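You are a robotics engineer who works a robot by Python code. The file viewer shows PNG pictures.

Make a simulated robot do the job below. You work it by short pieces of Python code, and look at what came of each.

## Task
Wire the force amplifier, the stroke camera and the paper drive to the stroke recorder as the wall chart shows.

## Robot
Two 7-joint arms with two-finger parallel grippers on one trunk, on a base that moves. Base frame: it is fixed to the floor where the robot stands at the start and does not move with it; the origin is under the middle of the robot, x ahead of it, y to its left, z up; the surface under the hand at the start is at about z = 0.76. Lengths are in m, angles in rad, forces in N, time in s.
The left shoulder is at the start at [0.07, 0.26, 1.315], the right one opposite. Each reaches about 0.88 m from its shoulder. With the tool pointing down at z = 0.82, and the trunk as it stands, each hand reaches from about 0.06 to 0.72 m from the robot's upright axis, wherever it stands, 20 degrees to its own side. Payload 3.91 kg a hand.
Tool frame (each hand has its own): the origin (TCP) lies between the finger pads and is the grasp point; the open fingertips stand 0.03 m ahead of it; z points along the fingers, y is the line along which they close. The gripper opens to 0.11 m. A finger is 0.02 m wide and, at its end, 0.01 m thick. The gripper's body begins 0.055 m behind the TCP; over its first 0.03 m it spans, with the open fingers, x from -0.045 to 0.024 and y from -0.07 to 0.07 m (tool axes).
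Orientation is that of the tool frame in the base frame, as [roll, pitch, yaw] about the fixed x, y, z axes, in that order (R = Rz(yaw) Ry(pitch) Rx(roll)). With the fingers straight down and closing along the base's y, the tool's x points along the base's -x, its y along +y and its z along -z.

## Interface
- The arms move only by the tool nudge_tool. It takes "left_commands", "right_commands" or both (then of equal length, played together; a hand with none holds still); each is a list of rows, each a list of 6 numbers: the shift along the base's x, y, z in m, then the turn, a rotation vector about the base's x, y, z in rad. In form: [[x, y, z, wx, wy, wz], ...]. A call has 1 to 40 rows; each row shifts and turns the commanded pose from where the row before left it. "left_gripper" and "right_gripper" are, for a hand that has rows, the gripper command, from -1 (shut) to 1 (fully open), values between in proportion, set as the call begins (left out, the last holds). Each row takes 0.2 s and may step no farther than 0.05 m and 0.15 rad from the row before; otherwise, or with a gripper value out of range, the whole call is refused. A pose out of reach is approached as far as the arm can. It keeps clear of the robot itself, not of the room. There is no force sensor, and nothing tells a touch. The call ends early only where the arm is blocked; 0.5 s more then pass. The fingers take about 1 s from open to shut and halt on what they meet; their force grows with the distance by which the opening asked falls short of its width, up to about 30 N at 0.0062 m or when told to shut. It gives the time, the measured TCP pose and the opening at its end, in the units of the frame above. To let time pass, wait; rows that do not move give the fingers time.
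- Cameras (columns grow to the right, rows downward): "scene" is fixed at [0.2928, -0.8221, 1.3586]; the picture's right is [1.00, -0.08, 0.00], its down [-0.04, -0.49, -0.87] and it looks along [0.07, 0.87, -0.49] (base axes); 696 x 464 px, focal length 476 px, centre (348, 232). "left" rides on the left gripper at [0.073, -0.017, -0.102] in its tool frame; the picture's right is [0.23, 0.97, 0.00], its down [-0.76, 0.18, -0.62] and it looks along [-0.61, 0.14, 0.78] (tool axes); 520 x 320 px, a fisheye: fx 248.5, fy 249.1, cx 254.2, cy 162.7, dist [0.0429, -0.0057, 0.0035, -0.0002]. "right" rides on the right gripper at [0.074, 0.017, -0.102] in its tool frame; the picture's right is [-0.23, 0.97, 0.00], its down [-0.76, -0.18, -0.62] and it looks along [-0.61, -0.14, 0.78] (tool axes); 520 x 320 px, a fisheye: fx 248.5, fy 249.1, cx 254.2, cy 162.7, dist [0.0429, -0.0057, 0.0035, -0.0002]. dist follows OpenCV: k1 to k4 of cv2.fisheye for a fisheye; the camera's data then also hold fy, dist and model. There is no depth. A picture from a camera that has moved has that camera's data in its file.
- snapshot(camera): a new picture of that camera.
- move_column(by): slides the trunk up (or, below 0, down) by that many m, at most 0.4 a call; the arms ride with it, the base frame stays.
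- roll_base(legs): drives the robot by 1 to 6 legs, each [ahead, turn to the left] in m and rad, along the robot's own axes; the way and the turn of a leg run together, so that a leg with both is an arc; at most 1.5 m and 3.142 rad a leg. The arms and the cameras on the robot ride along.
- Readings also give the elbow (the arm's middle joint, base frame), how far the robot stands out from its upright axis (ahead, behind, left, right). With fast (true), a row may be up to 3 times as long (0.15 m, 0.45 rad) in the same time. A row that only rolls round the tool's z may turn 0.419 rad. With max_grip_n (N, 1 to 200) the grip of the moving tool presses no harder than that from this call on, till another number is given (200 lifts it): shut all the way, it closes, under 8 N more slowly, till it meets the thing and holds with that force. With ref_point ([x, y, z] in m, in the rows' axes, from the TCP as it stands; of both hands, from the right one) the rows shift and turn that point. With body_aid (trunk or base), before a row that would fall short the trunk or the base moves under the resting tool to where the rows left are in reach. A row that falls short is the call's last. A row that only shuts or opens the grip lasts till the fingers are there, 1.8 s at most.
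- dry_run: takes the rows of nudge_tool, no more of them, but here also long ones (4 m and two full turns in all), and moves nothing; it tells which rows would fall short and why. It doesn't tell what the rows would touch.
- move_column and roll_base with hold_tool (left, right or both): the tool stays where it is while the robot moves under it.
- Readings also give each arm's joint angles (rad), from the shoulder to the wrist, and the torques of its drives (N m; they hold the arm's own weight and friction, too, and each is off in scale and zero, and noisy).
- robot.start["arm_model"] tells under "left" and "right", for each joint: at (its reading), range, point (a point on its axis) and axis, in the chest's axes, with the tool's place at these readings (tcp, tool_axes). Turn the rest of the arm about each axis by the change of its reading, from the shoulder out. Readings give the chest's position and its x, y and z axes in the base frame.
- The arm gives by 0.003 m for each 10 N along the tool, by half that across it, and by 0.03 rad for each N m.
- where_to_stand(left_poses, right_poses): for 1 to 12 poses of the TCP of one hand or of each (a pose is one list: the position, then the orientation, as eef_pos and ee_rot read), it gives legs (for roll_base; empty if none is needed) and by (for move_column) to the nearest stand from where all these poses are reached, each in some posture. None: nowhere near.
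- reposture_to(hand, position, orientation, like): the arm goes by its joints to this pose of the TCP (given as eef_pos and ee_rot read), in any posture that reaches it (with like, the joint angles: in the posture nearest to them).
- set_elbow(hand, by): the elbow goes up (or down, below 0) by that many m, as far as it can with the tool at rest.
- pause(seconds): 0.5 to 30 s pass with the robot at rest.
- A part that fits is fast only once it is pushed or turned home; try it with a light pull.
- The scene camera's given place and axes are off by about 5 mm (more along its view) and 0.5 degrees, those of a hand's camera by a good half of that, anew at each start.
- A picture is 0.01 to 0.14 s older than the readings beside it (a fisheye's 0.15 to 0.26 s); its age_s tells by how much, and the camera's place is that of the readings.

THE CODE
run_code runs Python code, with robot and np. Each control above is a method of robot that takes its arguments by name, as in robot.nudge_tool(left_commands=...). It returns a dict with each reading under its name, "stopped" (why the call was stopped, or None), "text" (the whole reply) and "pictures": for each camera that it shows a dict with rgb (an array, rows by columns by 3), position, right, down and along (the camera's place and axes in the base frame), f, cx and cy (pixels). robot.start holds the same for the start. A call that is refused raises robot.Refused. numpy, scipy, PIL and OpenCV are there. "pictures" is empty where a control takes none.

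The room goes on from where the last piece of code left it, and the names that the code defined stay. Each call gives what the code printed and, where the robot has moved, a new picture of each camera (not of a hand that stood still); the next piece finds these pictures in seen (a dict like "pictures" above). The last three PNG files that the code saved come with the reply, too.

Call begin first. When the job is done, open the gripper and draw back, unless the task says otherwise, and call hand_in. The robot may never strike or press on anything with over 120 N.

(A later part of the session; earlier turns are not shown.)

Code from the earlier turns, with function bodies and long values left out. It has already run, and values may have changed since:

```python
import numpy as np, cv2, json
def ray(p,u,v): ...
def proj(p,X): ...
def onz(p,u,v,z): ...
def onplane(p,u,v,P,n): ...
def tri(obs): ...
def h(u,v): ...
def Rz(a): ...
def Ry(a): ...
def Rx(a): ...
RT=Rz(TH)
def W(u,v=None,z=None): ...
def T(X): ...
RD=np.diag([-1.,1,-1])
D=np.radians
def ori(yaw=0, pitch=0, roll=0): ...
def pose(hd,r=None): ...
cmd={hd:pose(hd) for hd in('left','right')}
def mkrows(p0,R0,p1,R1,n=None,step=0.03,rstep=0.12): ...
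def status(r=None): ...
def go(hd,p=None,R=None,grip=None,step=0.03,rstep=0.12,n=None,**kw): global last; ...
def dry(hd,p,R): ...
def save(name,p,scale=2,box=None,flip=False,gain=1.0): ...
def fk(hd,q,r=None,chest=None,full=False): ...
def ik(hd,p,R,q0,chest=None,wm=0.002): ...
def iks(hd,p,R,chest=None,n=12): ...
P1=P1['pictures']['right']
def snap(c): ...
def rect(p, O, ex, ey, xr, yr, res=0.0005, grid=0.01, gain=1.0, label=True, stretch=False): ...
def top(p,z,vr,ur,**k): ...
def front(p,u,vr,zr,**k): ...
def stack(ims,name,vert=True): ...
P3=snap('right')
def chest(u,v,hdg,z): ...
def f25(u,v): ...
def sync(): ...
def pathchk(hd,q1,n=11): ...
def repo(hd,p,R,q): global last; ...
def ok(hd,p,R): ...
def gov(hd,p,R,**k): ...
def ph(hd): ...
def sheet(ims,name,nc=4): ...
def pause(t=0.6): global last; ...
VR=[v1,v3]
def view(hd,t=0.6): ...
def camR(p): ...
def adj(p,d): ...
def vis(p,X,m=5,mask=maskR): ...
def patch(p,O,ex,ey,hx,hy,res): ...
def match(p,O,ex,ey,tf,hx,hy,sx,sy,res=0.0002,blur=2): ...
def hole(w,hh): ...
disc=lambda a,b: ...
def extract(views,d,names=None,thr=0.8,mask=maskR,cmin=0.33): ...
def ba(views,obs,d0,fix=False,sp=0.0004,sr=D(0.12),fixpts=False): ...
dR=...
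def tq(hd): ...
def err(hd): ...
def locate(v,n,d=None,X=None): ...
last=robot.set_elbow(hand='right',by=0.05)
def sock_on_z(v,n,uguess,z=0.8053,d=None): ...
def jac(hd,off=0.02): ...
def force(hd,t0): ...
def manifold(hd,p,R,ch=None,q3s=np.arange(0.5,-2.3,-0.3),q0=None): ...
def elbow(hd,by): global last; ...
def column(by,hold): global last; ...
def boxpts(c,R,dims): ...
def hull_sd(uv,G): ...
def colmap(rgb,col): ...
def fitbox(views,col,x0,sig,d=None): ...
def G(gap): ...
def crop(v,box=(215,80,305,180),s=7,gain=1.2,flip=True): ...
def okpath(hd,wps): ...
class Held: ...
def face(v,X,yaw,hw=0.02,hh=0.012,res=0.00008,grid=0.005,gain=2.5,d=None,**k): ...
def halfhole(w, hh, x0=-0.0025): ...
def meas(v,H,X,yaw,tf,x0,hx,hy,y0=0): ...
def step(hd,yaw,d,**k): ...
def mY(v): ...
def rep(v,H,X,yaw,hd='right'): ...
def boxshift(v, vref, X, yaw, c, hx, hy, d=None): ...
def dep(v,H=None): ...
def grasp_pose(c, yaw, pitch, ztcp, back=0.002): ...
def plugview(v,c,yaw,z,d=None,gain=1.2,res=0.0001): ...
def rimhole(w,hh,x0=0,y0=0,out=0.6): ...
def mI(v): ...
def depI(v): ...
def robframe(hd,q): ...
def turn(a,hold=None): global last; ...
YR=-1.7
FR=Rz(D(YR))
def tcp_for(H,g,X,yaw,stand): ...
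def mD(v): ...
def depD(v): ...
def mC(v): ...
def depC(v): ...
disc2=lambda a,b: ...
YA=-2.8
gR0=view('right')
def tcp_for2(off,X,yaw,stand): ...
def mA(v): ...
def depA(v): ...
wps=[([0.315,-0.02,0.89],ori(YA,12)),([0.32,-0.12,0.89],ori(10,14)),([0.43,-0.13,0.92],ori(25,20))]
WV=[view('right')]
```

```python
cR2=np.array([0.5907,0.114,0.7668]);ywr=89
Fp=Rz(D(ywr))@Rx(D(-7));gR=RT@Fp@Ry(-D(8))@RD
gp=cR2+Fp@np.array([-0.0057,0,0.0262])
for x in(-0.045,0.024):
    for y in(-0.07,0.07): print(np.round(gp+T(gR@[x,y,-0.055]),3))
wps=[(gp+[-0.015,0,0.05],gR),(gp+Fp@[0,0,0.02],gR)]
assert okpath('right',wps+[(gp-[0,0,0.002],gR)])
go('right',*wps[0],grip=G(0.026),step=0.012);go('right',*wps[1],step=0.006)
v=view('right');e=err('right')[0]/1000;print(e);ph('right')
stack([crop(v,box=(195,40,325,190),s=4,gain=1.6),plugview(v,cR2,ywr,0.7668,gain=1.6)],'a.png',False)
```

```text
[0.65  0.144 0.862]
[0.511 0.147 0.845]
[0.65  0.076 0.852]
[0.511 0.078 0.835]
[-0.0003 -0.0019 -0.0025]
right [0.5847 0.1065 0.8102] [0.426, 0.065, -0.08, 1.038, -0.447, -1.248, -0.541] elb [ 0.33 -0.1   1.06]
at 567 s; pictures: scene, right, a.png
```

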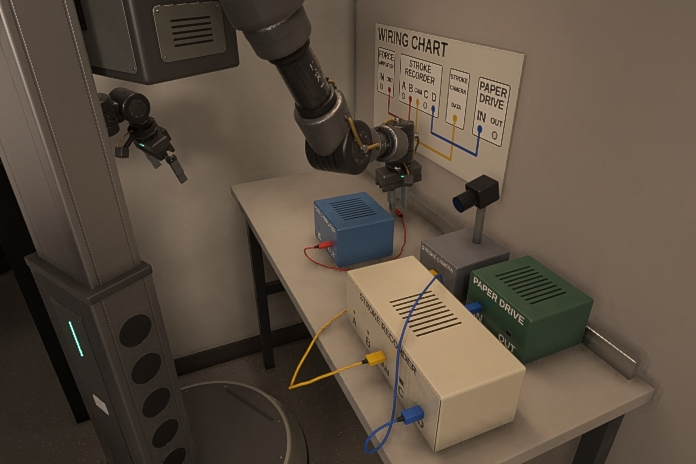

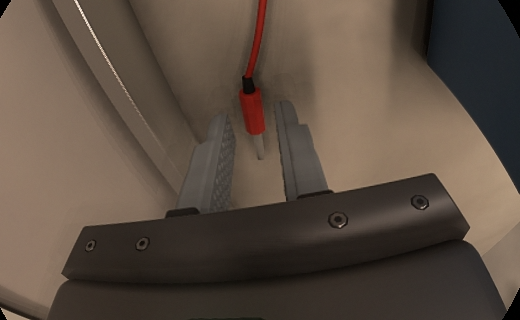

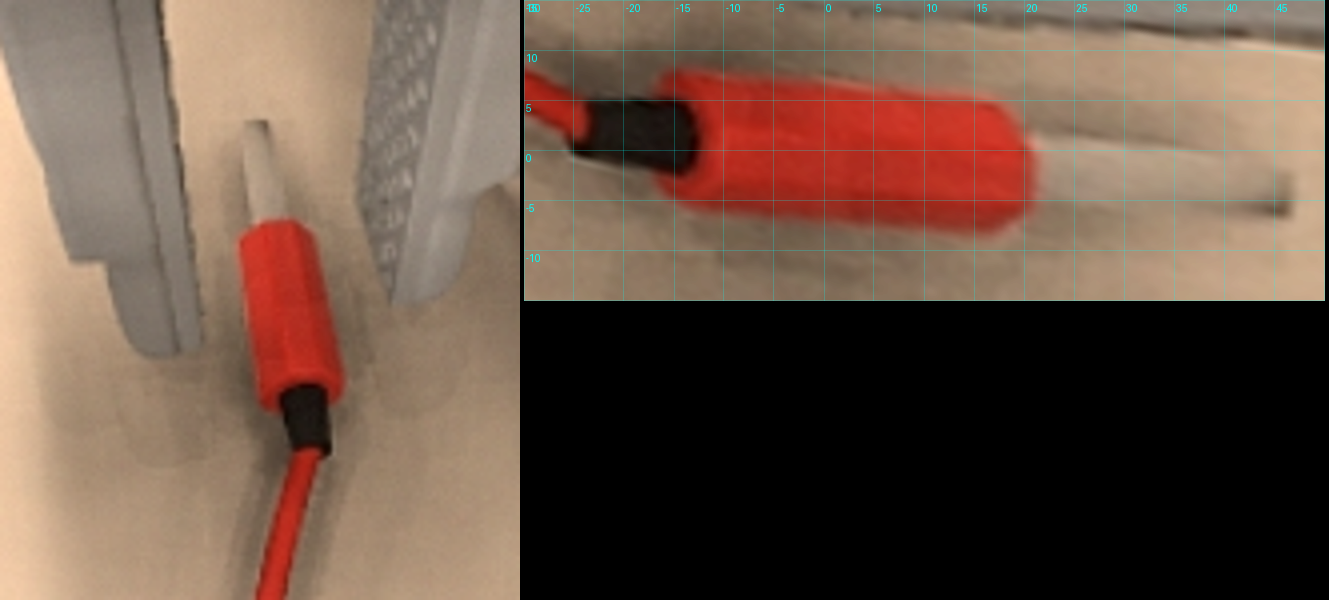

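```python
t0=tq('right')
for hh in(0.008,0.002,0.0):
    go('right',gp+Fp@[0,0,hh]-e*[1,1,0.8],step=0.004);pause(0.5);print(np.round((T(pose('right')[0])-gp)*1000,1),force('right',t0))
go('right',grip=G(0.016),n=3)
go('right',grip=-1,n=4)
gR2=view('right');print(np.round((T(pose('right')[0])-gp)*1000,1),last['right_finger_gap'],force('right',t0))
plugview(gR2,cR2,ywr,0.7668,gain=1.8).save('b.png')
go('right',T(cmd['right'][0])+[-0.02,-0.003,0.04],step=0.006)
gR3=view('right');print(last['right_finger_gap'])
sheet([crop(w,box=(215,75,305,200),s=5,gain=1.8) for w in(gR0,gR2,gR3)],'a.png',3)
```

```text
[-2.   1.4  8.7] [-0.   0.  -0.7]
[-2.1  0.8  3. ] [-0.5 -0.2  0.7]
[-1.2  1.1  1.4] [-0.   0.  -1.2]
[-1.2  1.2  1.1] 0.0126 [-0.1 -0.3  1. ]
0.0126
at 576 s; pictures: scene, right, b.png, a.png
```

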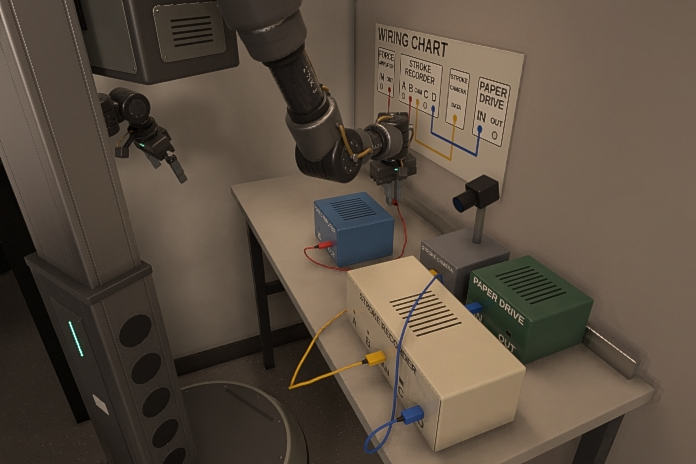

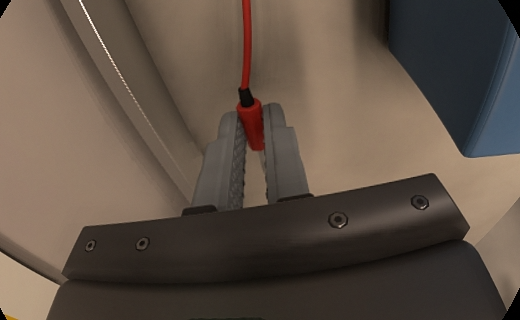

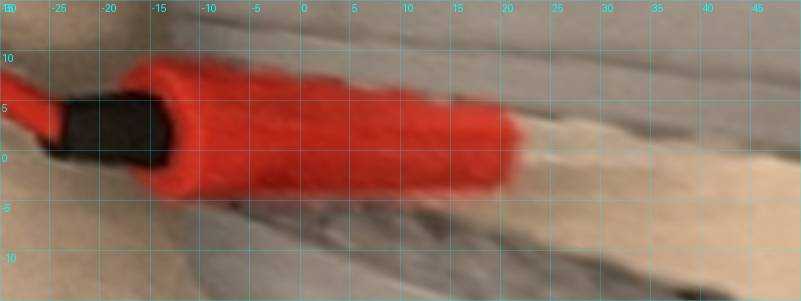

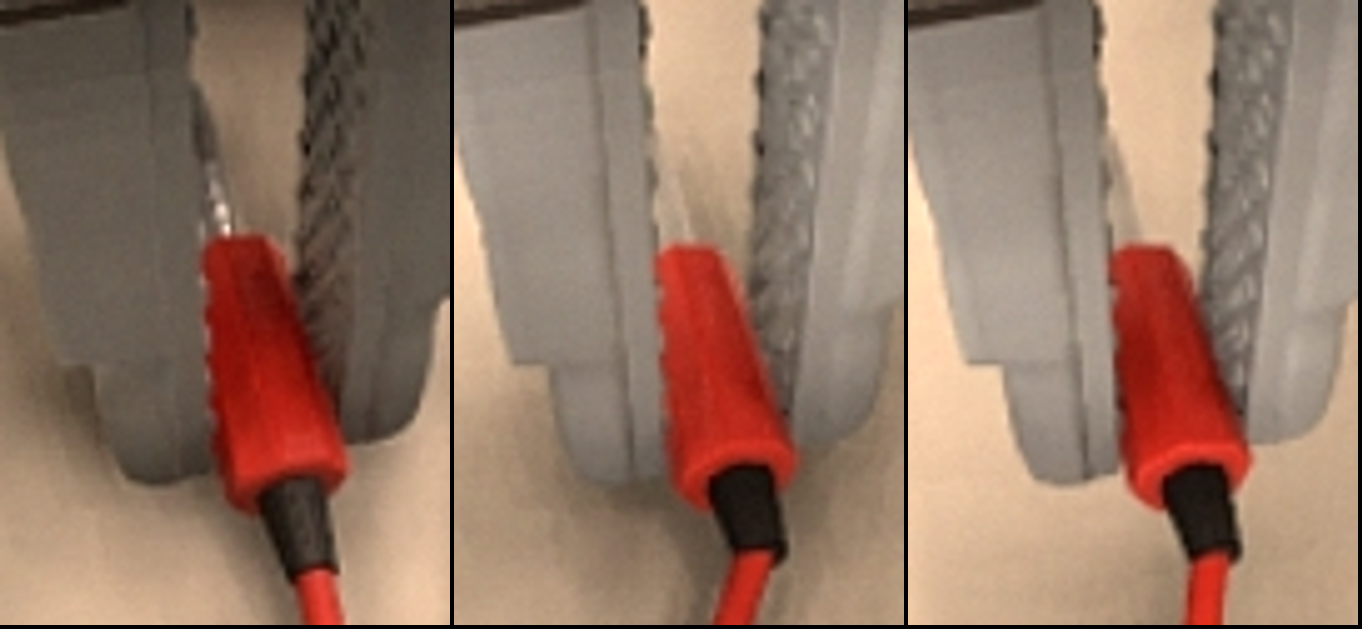

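```python
gR=ori(88,8);p0=np.array([0.565,0.112,0.7668+0.0273])
go('right',p0+[0,0,0.012],gR,step=0.006);pause(0.5);e=err('right')[0]/1000;print(e);t0=tq('right')
go('right',p0-e*[1,1,0.8]+[0,0,0.0005],step=0.003);pause(0.5);print(T(pose('right')[0]),force('right',t0))
go('right',grip=G(0.018),n=4)
go('right',p0-e*[1,1,0.8]+[0,0,-0.0032],step=0.002);pause(0.5);print(T(pose('right')[0]),force('right',t0))
v=view('right')
go('right',grip=-1,n=5)
gR2=view('right');print(T(pose('right')[0]),last['right_finger_gap'],force('right',t0))
ywR=np.degrees(np.arctan2(*(-T(gR2['tR'][:,0]))[1::-1]));print(ywR)
cR2=np.r_[T(gR2['tp'])[:2],0.7668]
stack([plugview(v,cR2,ywR,0.7668,gain=1.8),plugview(gR2,cR2,ywR,0.7668,gain=1.8)],'b.png')
go('right',T(cmd['right'][0])+[-0.005,-0.005,0.04],step=0.006)
gR3=view('right');print(last['right_finger_gap'])
sheet([crop(w,box=(215,75,305,200),s=5,gain=1.8) for w in(v,gR2,gR3)],'a.png',3)
```

```text
[-0.0002  0.0005 -0.0013]
[0.5647 0.1118 0.7944] [ 0.2  0.3 -0.8]
[0.5645 0.1111 0.7915] [-0.2  0.2 -0.8]
[0.5646 0.1112 0.7913] 0.0125 [ 0.1  0.3 -0.2]
88.0937967110817
0.0125
at 587 s; pictures: scene, right, b.png, a.png
```

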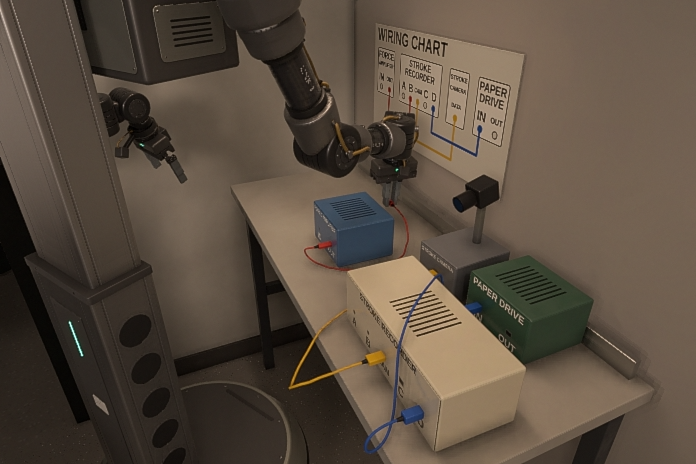

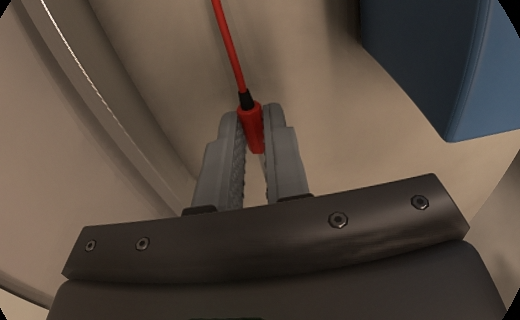

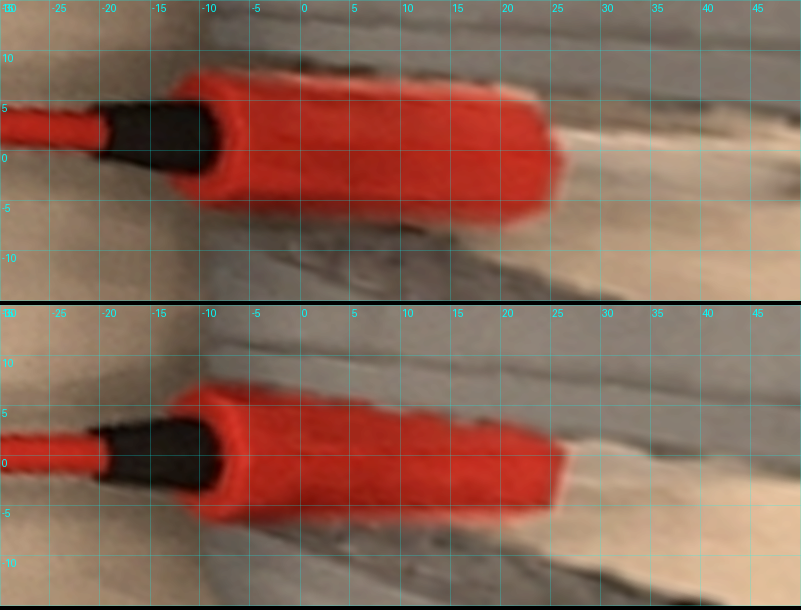

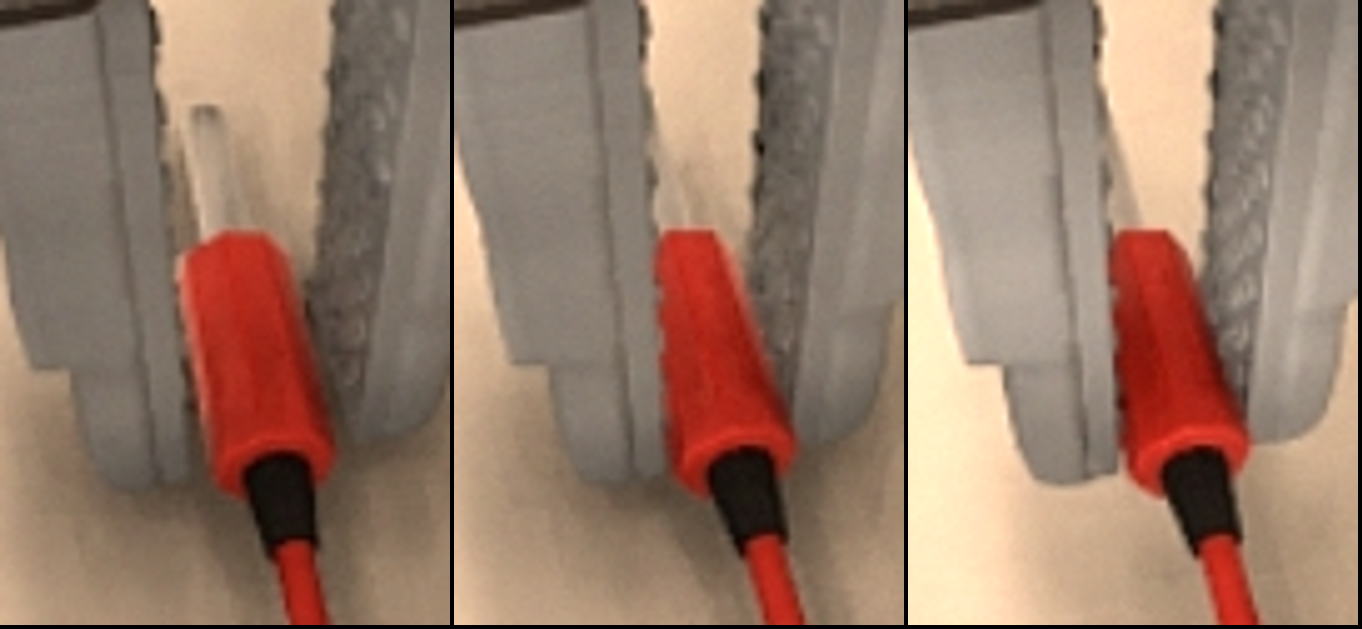

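```python
F_=Rz(D(ywR));HR2=Held(gR2,cR2+F_@[0.0505,0.0,0],F_);offR2=(HR2.at(gR2)[0]-T(gR2['tp']))@F_;print(offR2)
wps=[([0.555,0.09,0.88],ori(85,10)),([0.52,0.06,0.915],ori(72,15))]
assert okpath('right',wps)
for p,R in wps: go('right',p,R,step=0.012)
turn(-14)
ims=[crop(snap('scene'),box=(240,140,540,400),s=2,gain=1.6,flip=False)]
wps=[([0.47,-0.10,0.91],ori(48,20)),([0.42,-0.125,0.885],ori(38,18))]
assert okpath('right',wps)
for p,R in wps: go('right',p,R,step=0.012)
pause(0.5);ph('right')
ims.append(crop(snap('scene'),box=(240,140,540,400),s=2,gain=1.6,flip=False));sheet(ims,'a.png',2)
```

```text
[ 0.0505  0.     -0.0245]
None
[-0.0377, 0.0012, 0.631]
left [0.1315 0.369  0.8957] [-0.616, 0.134, -0.035, 2.292, 0.079, -1.295, -0.044] elb [-0.24  0.27  1.07]
right [ 0.5147 -0.0774  0.915 ] [0.19, -0.175, 0.227, 1.728, -0.026, -1.721, -0.913] elb [ 0.18 -0.13  1.03]
right [ 0.4201 -0.1241  0.8842] [-0.119, -0.162, 0.084, 1.977, 0.576, -1.564, -1.082] elb [ 0.08 -0.16  1.02]
at 598 s; pictures: scene, right, left, a.png
```

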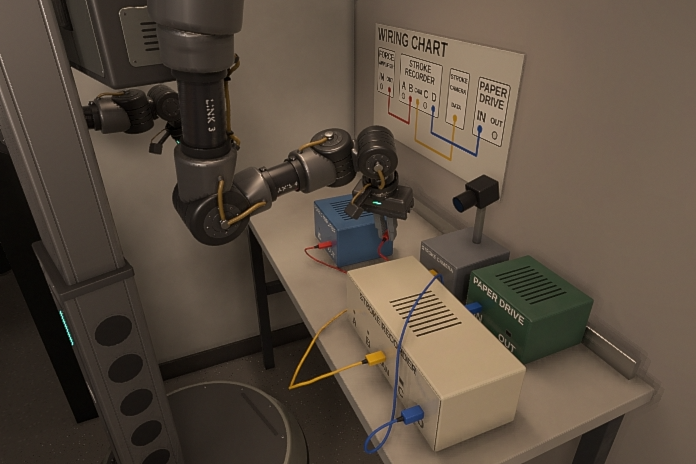

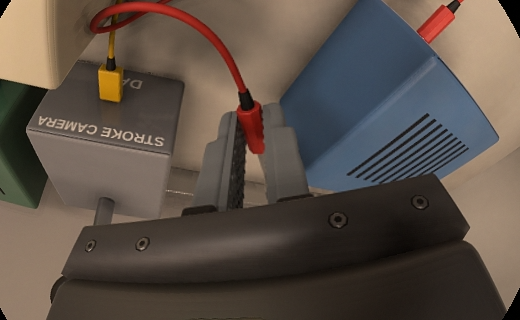

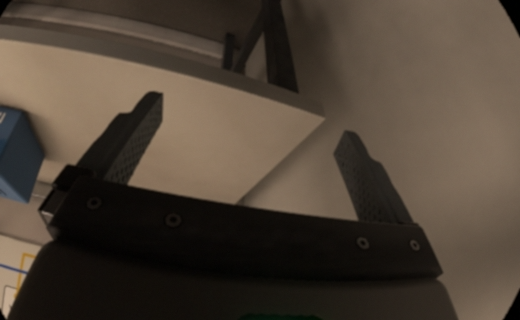

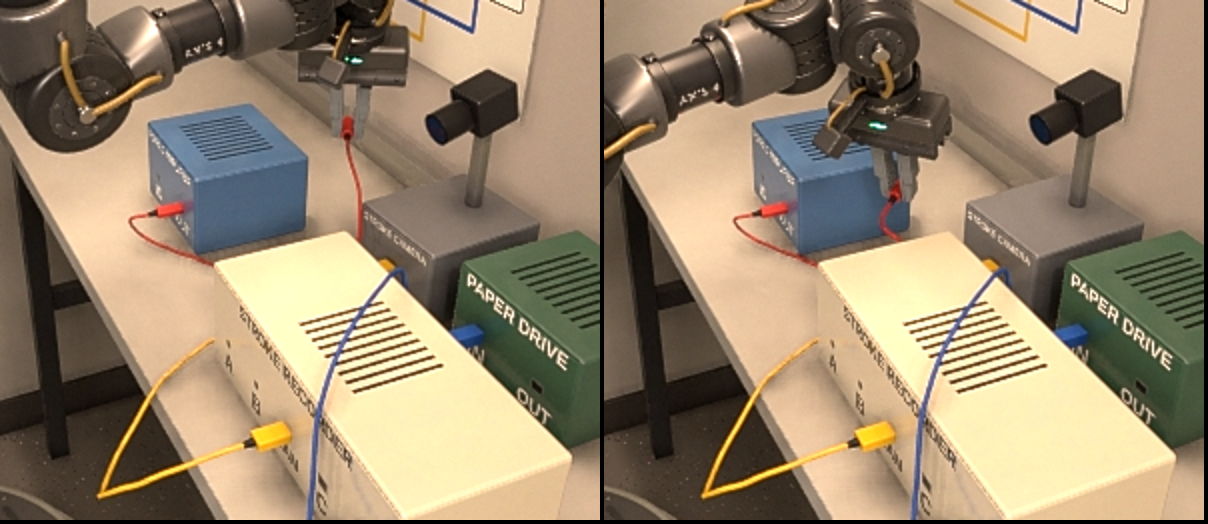

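```python
v=view('right');save('a.png',v,6,box=(60,0,260,130),gain=2.0,flip=True)
turn(-28,'right')
v=view('right');save('b.png',v,6,box=(60,0,260,130),gain=2.0,flip=True)
```

```text
None
[-0.0355, 0.0008, 0.388]
left [0.2111 0.318  0.8955] [-0.616, 0.134, -0.033, 2.29, 0.072, -1.295, -0.035] elb [-0.17  0.32  1.07]
right [ 0.4204 -0.1238  0.884 ] [0.002, -0.159, -0.164, 1.803, 0.508, -1.546, -0.988] elb [ 0.07 -0.18  1.03]
at 602 s; pictures: scene, left, a.png, b.png
```

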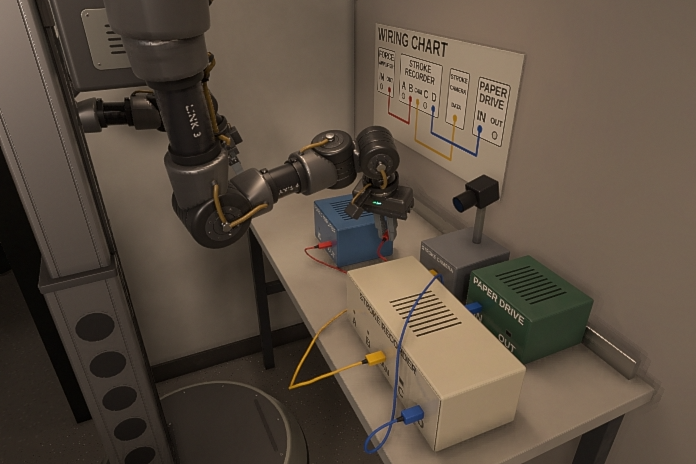

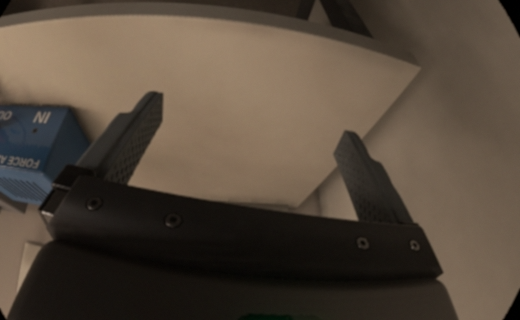

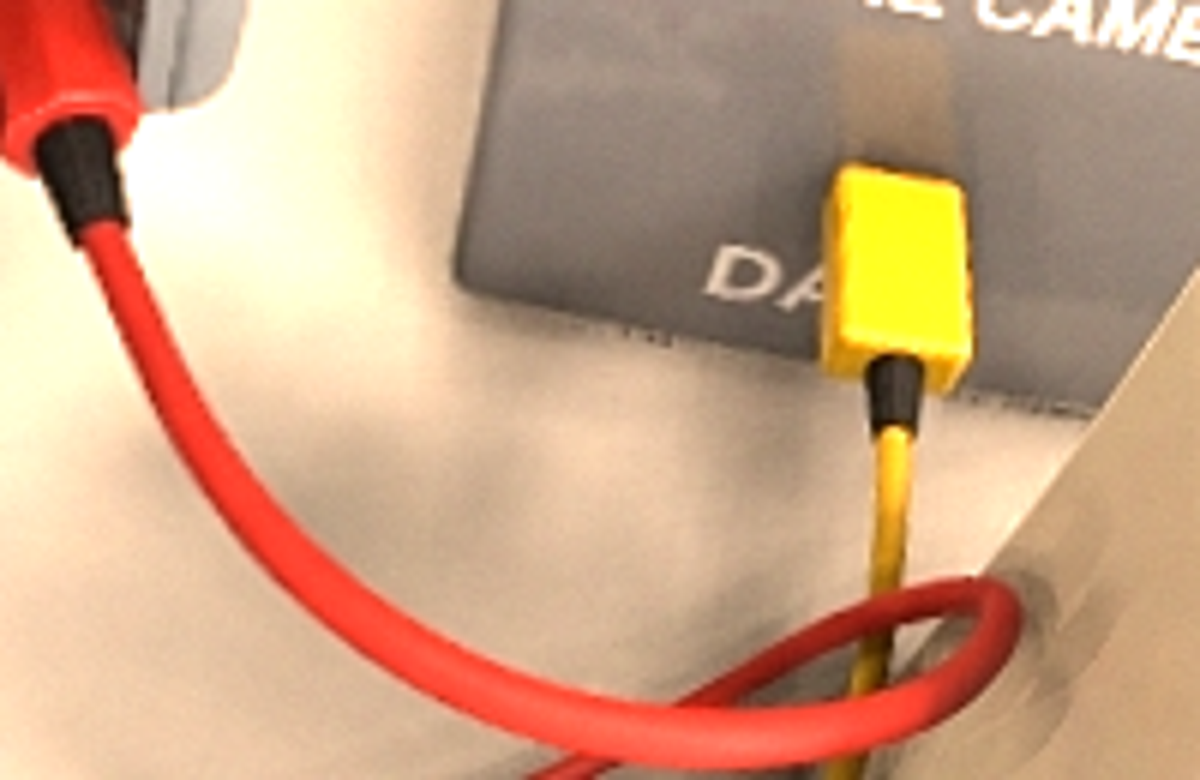

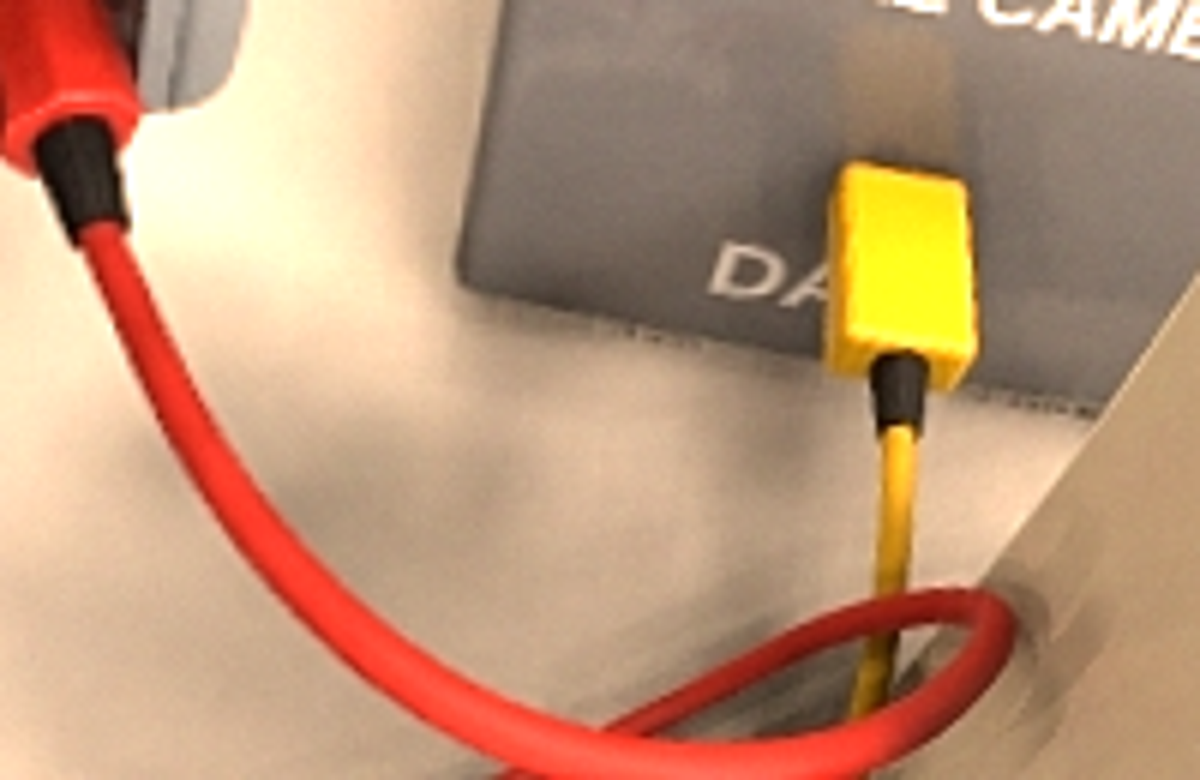

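```python
XB=np.array([0.2817,-0.3208,0.8053])
wps=[([0.33,-0.13,0.87],ori(15,15)),([0.23,-0.14,0.86],ori(0,10)),([0.205,-0.24,0.85],ori(YR,8)),(tcp_for2(offR2,XB,YR,0.025)+[0,0,0.005],ori(YR,8))]
for k in range(1,5): print(k,okpath('right',wps[:k]))
print(last['chest position'],last['trunk travel left (down, up)'])
```

```text
1 True
2 True
3 True
right hand would fall short: row 11 (row 11: the arm would meet the robot's body; short by 0.01 m and 0.0 rad; another posture of the arm reaches the last pose; with body_aid the robot looks for a place from which the rows are in reach)
4 False
[-0.0374, 0.0003, 1.3962] [-0.906, 0.034]
at 602 s; pictures: scene
```

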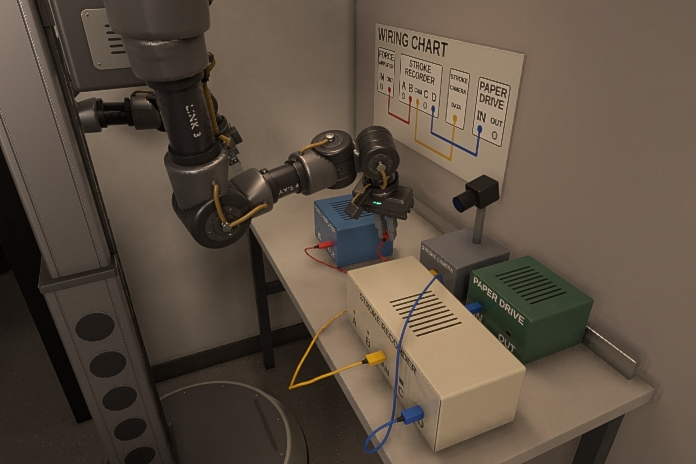

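```python
wps=[([0.33,-0.13,0.875],ori(25,15)),([0.25,-0.13,0.87],ori(18,12))]
assert okpath('right',wps)
for p,R in wps: go('right',p,R,step=0.012)
turn(-22)
ims=[crop(snap('scene'),box=(220,170,520,430),s=2,gain=1.6,flip=False)]
wps=[([0.20,-0.28,0.865],ori(YR,8)),(tcp_for2(offR2,XB,YR,0.025)+[0,0,0.02],ori(YR,8))]
assert okpath('right',wps+[(tcp_for2(offR2,XB,YR,0.02),ori(YR,8)),(tcp_for2(offR2,XB,YR,-0.045),ori(YR,8))])
for p,R in wps: go('right',p,R,step=0.012)
v=view('right');ph('right')
ims.append(crop(snap('scene'),box=(220,170,520,430),s=2,gain=1.6,flip=False));sheet(ims,'a.png',2)
sheet([crop(w,box=(215,75,305,200),s=5,gain=1.8) for w in(gR3,v)],'b.png',3)
```

```text
None
[-0.0362, -0.0009, -0.001]
left [0.3083 0.2032 0.8962] [-0.616, 0.129, -0.035, 2.29, 0.087, -1.295, -0.054] elb [-0.05  0.34  1.07]
right [ 0.1761 -0.2288  0.8685] [-0.11, 0.412, -0.979, 2.114, 0.761, -1.552, 0.003] elb [-0.12 -0.37  1.04]
right [ 0.2061 -0.318   0.8511] [-0.194, 0.105, -0.347, 1.955, 0.784, -1.607, -0.728] elb [-0.11 -0.27  1.02]
at 612 s; pictures: scene, right, left, a.png, b.png
```

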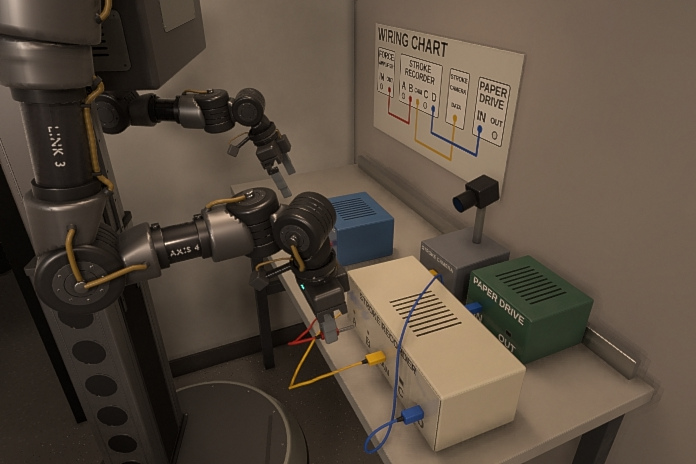

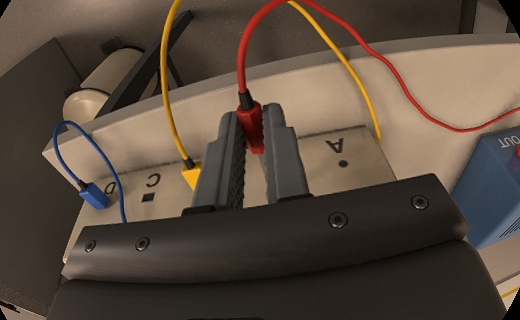

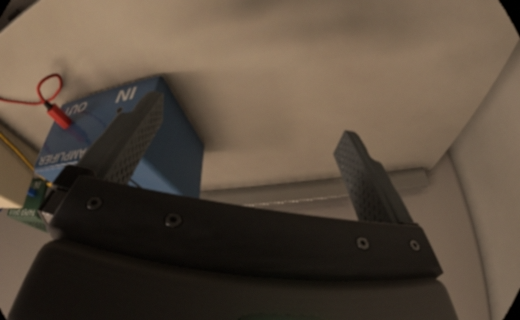

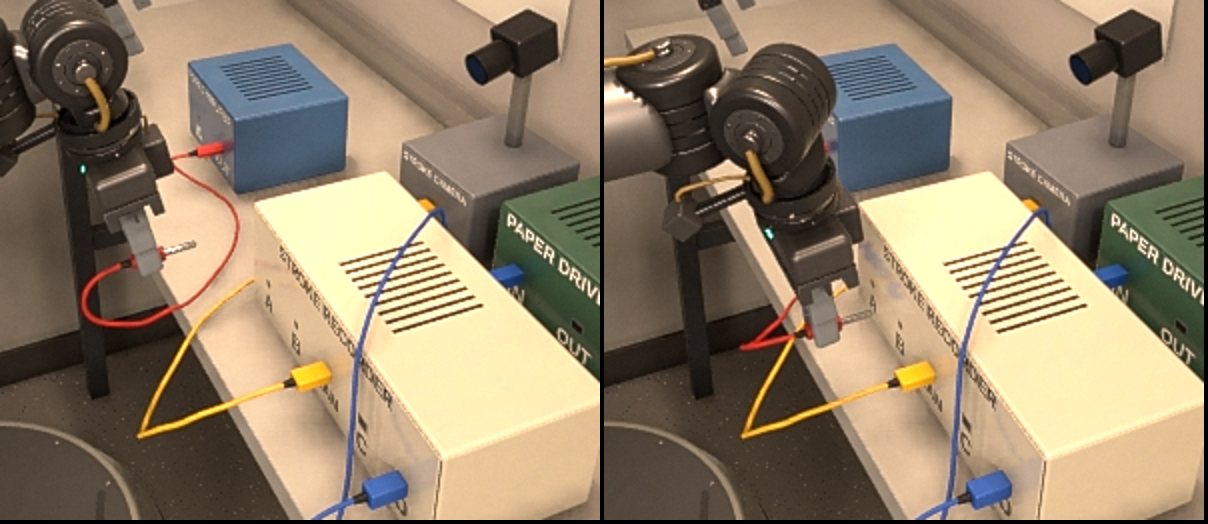

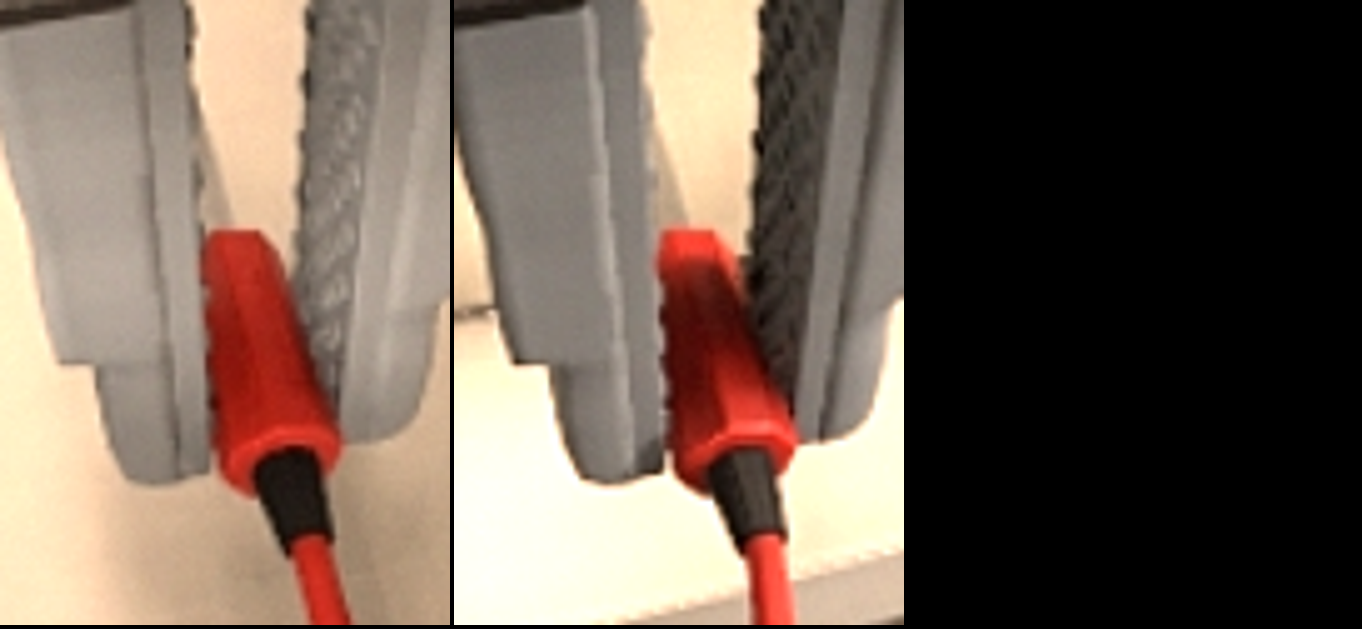

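```python
go('right',tcp_for2(offR2,XB,YR,0.022),step=0.006)
go('right',tcp_for2(offR2,XB,YR,0.013),step=0.003)
v=view('right');print(HR2.at(v)[1])
face(v,XB+FR@[0,-0.03,0],YR,0.12,0.05,0.0002,0.01,1.5).save('b.png')
def mB(v):
    a,b,c=meas(v,HR2,XB+FR@[0,0.060,0],YR,disc,0,0.007,0.007);a=a-[0,0.06,0];b=b-[0,0.06,0]
    a2,_,c2=meas(v,HR2,XB+FR@[0,-0.120,0],YR,hole(.014,.010),0,0.01,0.008);a2=a2+[0,0.12,0]
    print('via A',np.round(a*1000,2),'c%.2f'%c,'via C',np.round(a2*1000,2),'c%.2f'%c2,'readings',np.round(b*1000,2),*err('right'));return a,a2,b
a,a2,b=mB(v)
for i in range(3):
    step('right',YR,[0.003,(0.6*a[1]+0.4*a2[1])*0.7,((a[2]+b[2])/2-0.0008)*0.6],step=0.002);v=view('right');a,a2,b=mB(v)
crop(v,box=(220,110,300,205),gain=1.6,s=6).save('a.png')
```

```text
[[ 0.9994  0.0342 -0.0001]
 [-0.0342  0.9994 -0.005 ]
 [-0.      0.005   1.    ]]
via A [14.24  0.13 -1.13] c0.99 via C [14.24 -1.03 -1.58] c0.98 readings [14.24  0.44 -0.51] [-2.3  0.   1.1] [-0.03 -0.02 -0.17]
via A [10.57  0.12  0.34] c0.99 via C [10.57 -0.57 -0.01] c0.98 readings [10.57  0.8   0.74] [0.3 1.4 0.6] [-0.03 -0.02 -0.17]
via A [ 8.4   0.15 -0.08] c0.99 via C [ 8.4  -1.98 -0.61] c0.98 readings [8.4  0.31 0.48] [0.6 1.3 0.7] [-0.03 -0.02 -0.17]
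via A [5.2  1.   0.76] c0.99 via C [ 5.2  -0.26  0.08] c0.98 readings [5.2  0.92 0.56] [-0.2  0.1  0.3] [-0.03 -0.02 -0.17]
at 619 s; pictures: scene, right, b.png, a.png
```

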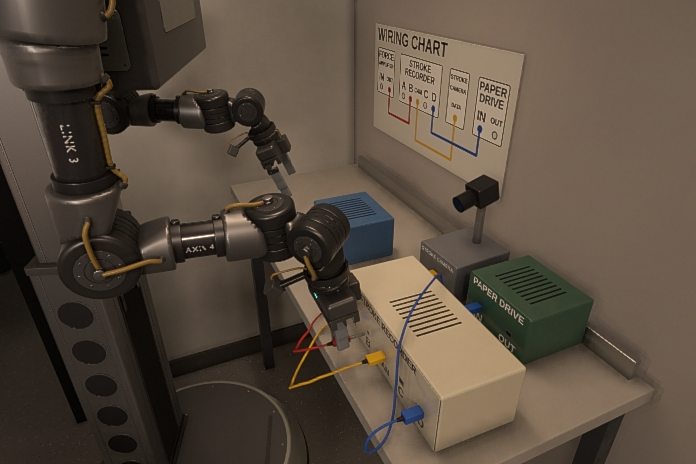

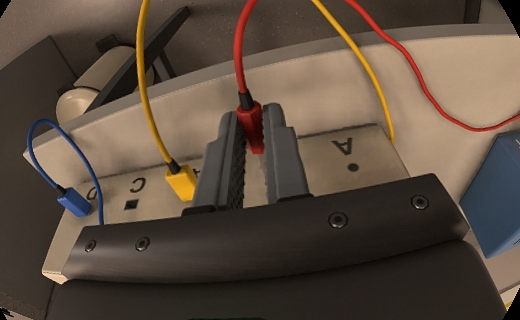

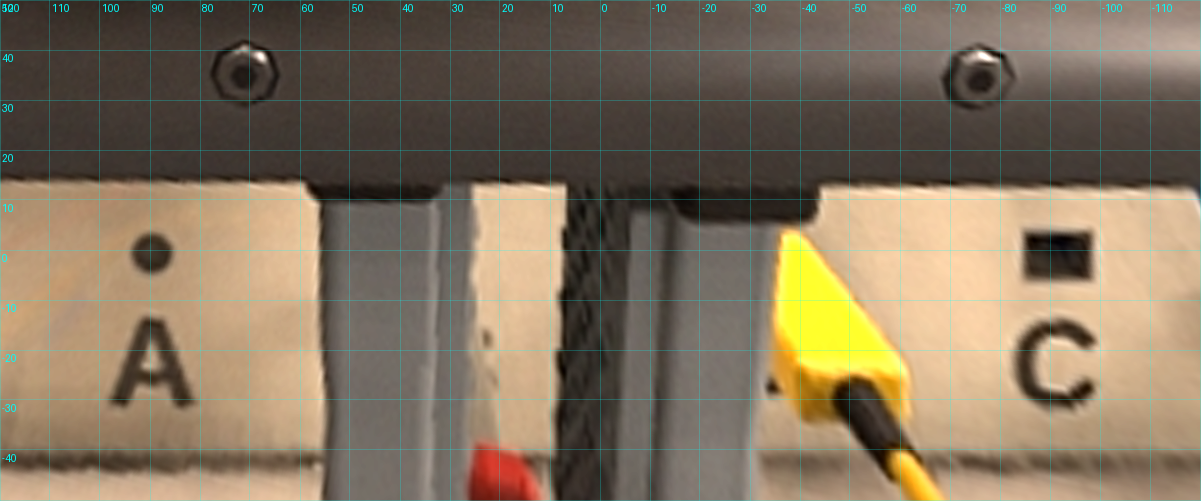

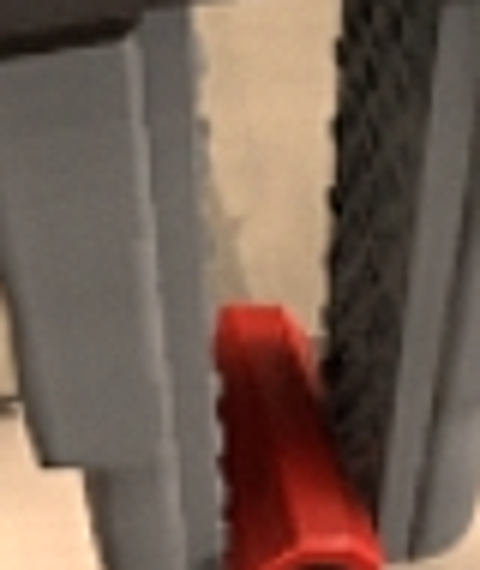

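```python
v=view('right')
print(mB(v))
t0=tq('right');vref=v
print(t0)
```

```text
via A [5.3  0.99 0.68] c0.99 via C [ 5.3  -0.33  0.03] c0.98 readings [5.3  0.88 0.56] [-0.2  0.1  0.3] [-0.03 -0.02 -0.17]
(array([0.0053, 0.001 , 0.0007]), array([ 0.0053, -0.0003,  0.    ]), array([0.0053, 0.0009, 0.0006]))
[ 6.13  1.65  0.96  8.37 -0.24  0.33 -0.06]
at 619 s; pictures: scene
```

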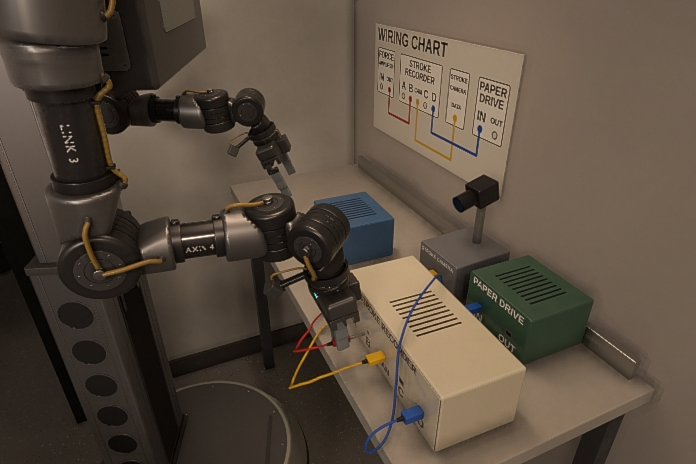

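```python
def depB(v):
    b,F=rep(v,HR2,XB,YR); s_=boxshift(v,vref,XB,YR,(0.06,-0.012),0.014,0.018)
    d=-b[0]*1000-s_[1]; print('   depth %.1f'%d,'box',s_); return d,F
step('right',YR,[0.002,0.0005,0.0002])
v=view('right'); d,F=depB(v)
for i in range(5):
    step('right',YR,[0.002,0,0])
    v=view('right'); d,F=depB(v)
    if abs(F[0])>5: break
save(v['rgb']) if False else None
```

```text
to socket [ 1.87 -0.01  0.93] F [0.2 0.3 0.2] err [0.  1.  0.4] [-0.03 -0.02 -0.17]
   depth -2.7 box (0.99, np.float64(0.8), np.float64(0.0))
to socket [ 1.09  0.12 -0.4 ] F [-0.   0.1 -0.2] err [-0.4  0.7  1. ] [-0.03 -0.02 -0.17]
   depth -1.0 box (0.99, np.float64(-0.1), np.float64(0.0))
to socket [-1.36  0.6   0.33] F [ 0.3  0.3 -0.4] err [-1.2  0.1  1.4] [ 0.04  0.09 -0.21]
   depth 1.2 box (0.99, np.float64(0.2), np.float64(0.0))
to socket [-2.74  0.48  0.34] F [ 0.5  0.  -0.1] err [0.  2.1 0.7] [ 0.04  0.09 -0.21]
   depth 2.8 box (0.98, np.float64(-0.1), np.float64(-0.6))
to socket [-5.87  0.55  0.42] F [ 0.9 -0.3 -0.8] err [-0.9  0.8  0.7] [ 0.04  0.21 -0.21]
   depth 4.5 box (0.98, np.float64(1.4), np.float64(0.3))
to socket [-7.21  0.63 -0.11] F [ 0.1  0.  -0.5] err [-0.2  1.4 -0. ] [ 0.04  0.09 -0.21]
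   depth 6.4 box (0.98, np.float64(0.8), np.float64(0.0))
at 626 s; pictures: scene, right
```

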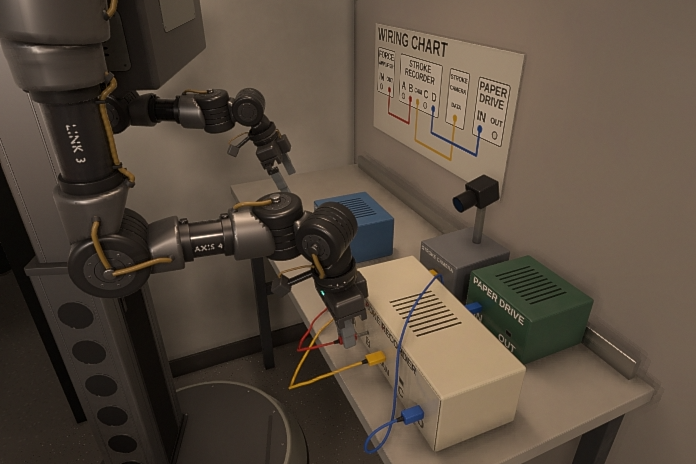

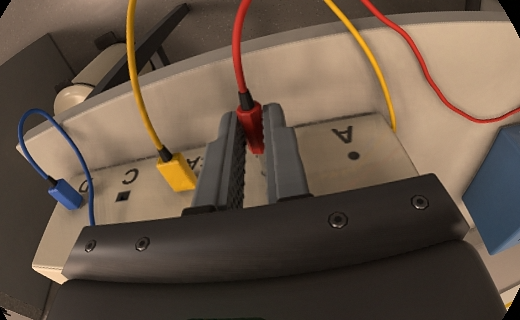

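```python
for i in range(7):
    step('right',YR,[0.003,0,0])
    v=view('right'); d,F=depB(v)
    if abs(F[0])>13: break
```

```text
to socket [-9.64  0.95  2.04] F [0.4 0.1 0.4] err [-0.4  0.6 -0.3] [ 0.04  0.09 -0.21]
   depth 10.9 box (0.97, np.float64(-1.3), np.float64(-0.6))
to socket [-11.95  -0.17   0.55] F [ 3.7  0.6 -1.2] err [-1.8  1.1 -0.1] [ 0.03 -0.08 -0.33]
   depth 11.7 box (0.96, np.float64(0.2), np.float64(0.6))
to socket [-15.73   0.46   0.52] F [ 4.2  1.  -0.3] err [-2.3  1.4 -0. ] [ 0.04  0.09 -0.27]
   depth 14.6 box (0.95, np.float64(1.1), np.float64(0.0))
to socket [-18.21   0.7    1.25] F [ 3.8  0.  -0.3] err [-2.4  1.9  0.6] [ 0.15  0.09 -0.31]
   depth 18.0 box (0.94, np.float64(0.2), np.float64(-0.3))
to socket [-18.56   0.63   1.59] F [ 7.2 -0.2 -1.8] err [-3.5  1.3  1.7] [ 0.21  0.26 -0.19]
   depth 19.6 box (0.94, np.float64(-1.0), np.float64(-0.3))
to socket [-20.28   0.8    0.94] F [12.  -0.1 -1.8] err [-6.   1.2  0.8] [ 0.22  0.49 -0.3 ]
   depth 20.7 box (0.95, np.float64(-0.4), np.float64(-0.3))
to socket [-24.04   1.04   1.39] F [11.2 -0.6 -2.3] err [-4.9  1.4  0.5] [ 0.22  0.49 -0.3 ]
   depth 24.1 box (0.95, np.float64(-0.1), np.float64(-0.6))
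at 634 s; pictures: scene, right
```

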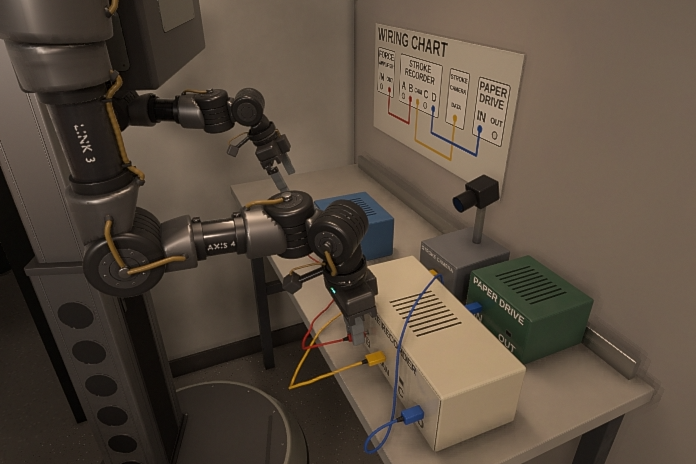

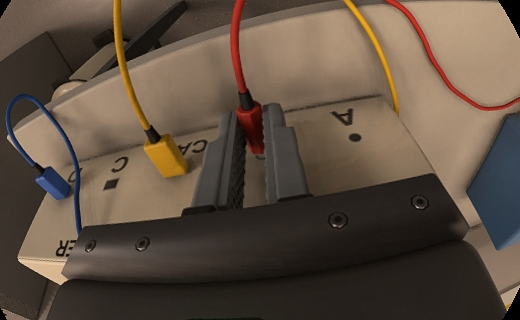

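```python
for i in range(9):
    step('right',YR,[0.002,0,0])
    v=view('right'); d,F=depB(v)
    if abs(F[0])>18.5: break
```

```text
to socket [-26.71   0.03   0.15] F [11.2  0.2 -1.6] err [-4.   0.3  1.4] [ 0.22  0.37 -0.3 ]
   depth 25.6 box (0.96, np.float64(1.1), np.float64(0.6))
to socket [-28.15  -0.06  -0.6 ] F [11.4  1.2 -1.3] err [-5.4  1.   0.4] [-0.03  0.27  0.01]
   depth 26.8 box (0.97, np.float64(1.4), np.float64(0.9))
to socket [-31.    -0.45   1.32] F [11.1  0.1 -2. ] err [-3.7  0.9 -0.4] [-0.03  0.27  0.01]
   depth 30.2 box (0.97, np.float64(0.8), np.float64(0.6))
to socket [-32.62   0.09   0.57] F [12.7 -0.9 -1.3] err [-4.7  1.1  0.7] [0.1  0.43 0.14]
   depth 30.9 box (0.97, np.float64(1.7), np.float64(0.6))
to socket [-32.58   0.06   0.57] F [18.2 -1.3 -2.8] err [-6.7  1.1  0.8] [0.1  0.49 0.14]
   depth 30.9 box (0.97, np.float64(1.7), np.float64(0.6))
to socket [-31.05  -0.1    1.16] F [24.7 -1.8 -5.2] err [-8.6  1.1  0.8] [0.17 0.89 0.03]
   depth 31.2 box (0.97, np.float64(-0.1), np.float64(0.6))
at 641 s; pictures: scene, right
```

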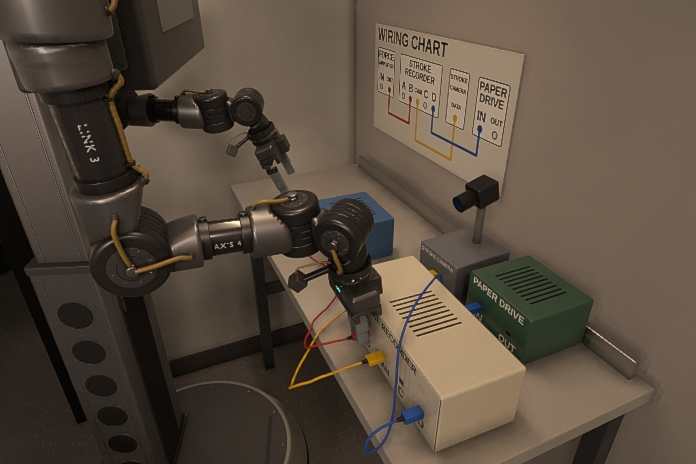

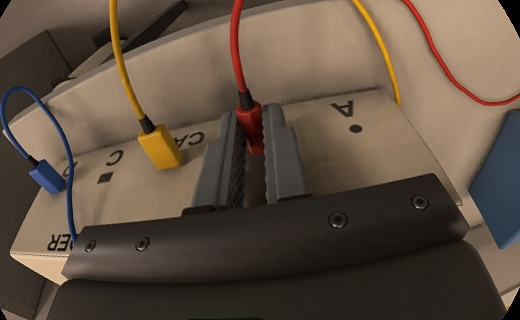

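```python
step('right',YR,[-0.006,0,0]); v=view('right'); d,F=depB(v)
for i in range(7):
    if F[0]<-3: break
    step('right',YR,[-0.001,0,0]); v=view('right'); d,F=depB(v)
```

```text
to socket [-31.15  -1.25   0.34] F [ 7.5 -1.4 -1.5] err [-2.8  0.9  0.6] [0.16 0.32 0.03]
   depth 30.7 box (0.97, np.float64(0.5), np.float64(2.1))
to socket [-31.1   -1.21   0.35] F [ 6.6 -1.6 -0.5] err [-1.8  0.9  0.6] [0.16 0.32 0.03]
   depth 30.6 box (0.97, np.float64(0.5), np.float64(1.8))
to socket [-31.64   0.52   1.57] F [ 4.4 -0.3  0.8] err [-0.9  0.9  0.5] [0.04 0.21 0.02]
   depth 31.7 box (0.97, np.float64(-0.1), np.float64(-0.3))
to socket [-30.94   0.3    0.57] F [-1.5 -0.6  0.1] err [-0.   0.8  0.3] [ 0.03 -0.08  0.19]
   depth 31.0 box (0.97, np.float64(-0.1), np.float64(0.3))
to socket [-31.01   0.63   1.76] F [-4.8 -0.   1.3] err [0.9 0.8 0.3] [-0.1  -0.19  0.17]
   depth 32.0 box (0.97, np.float64(-1.0), np.float64(-0.6))
at 646 s; pictures: scene, left
```

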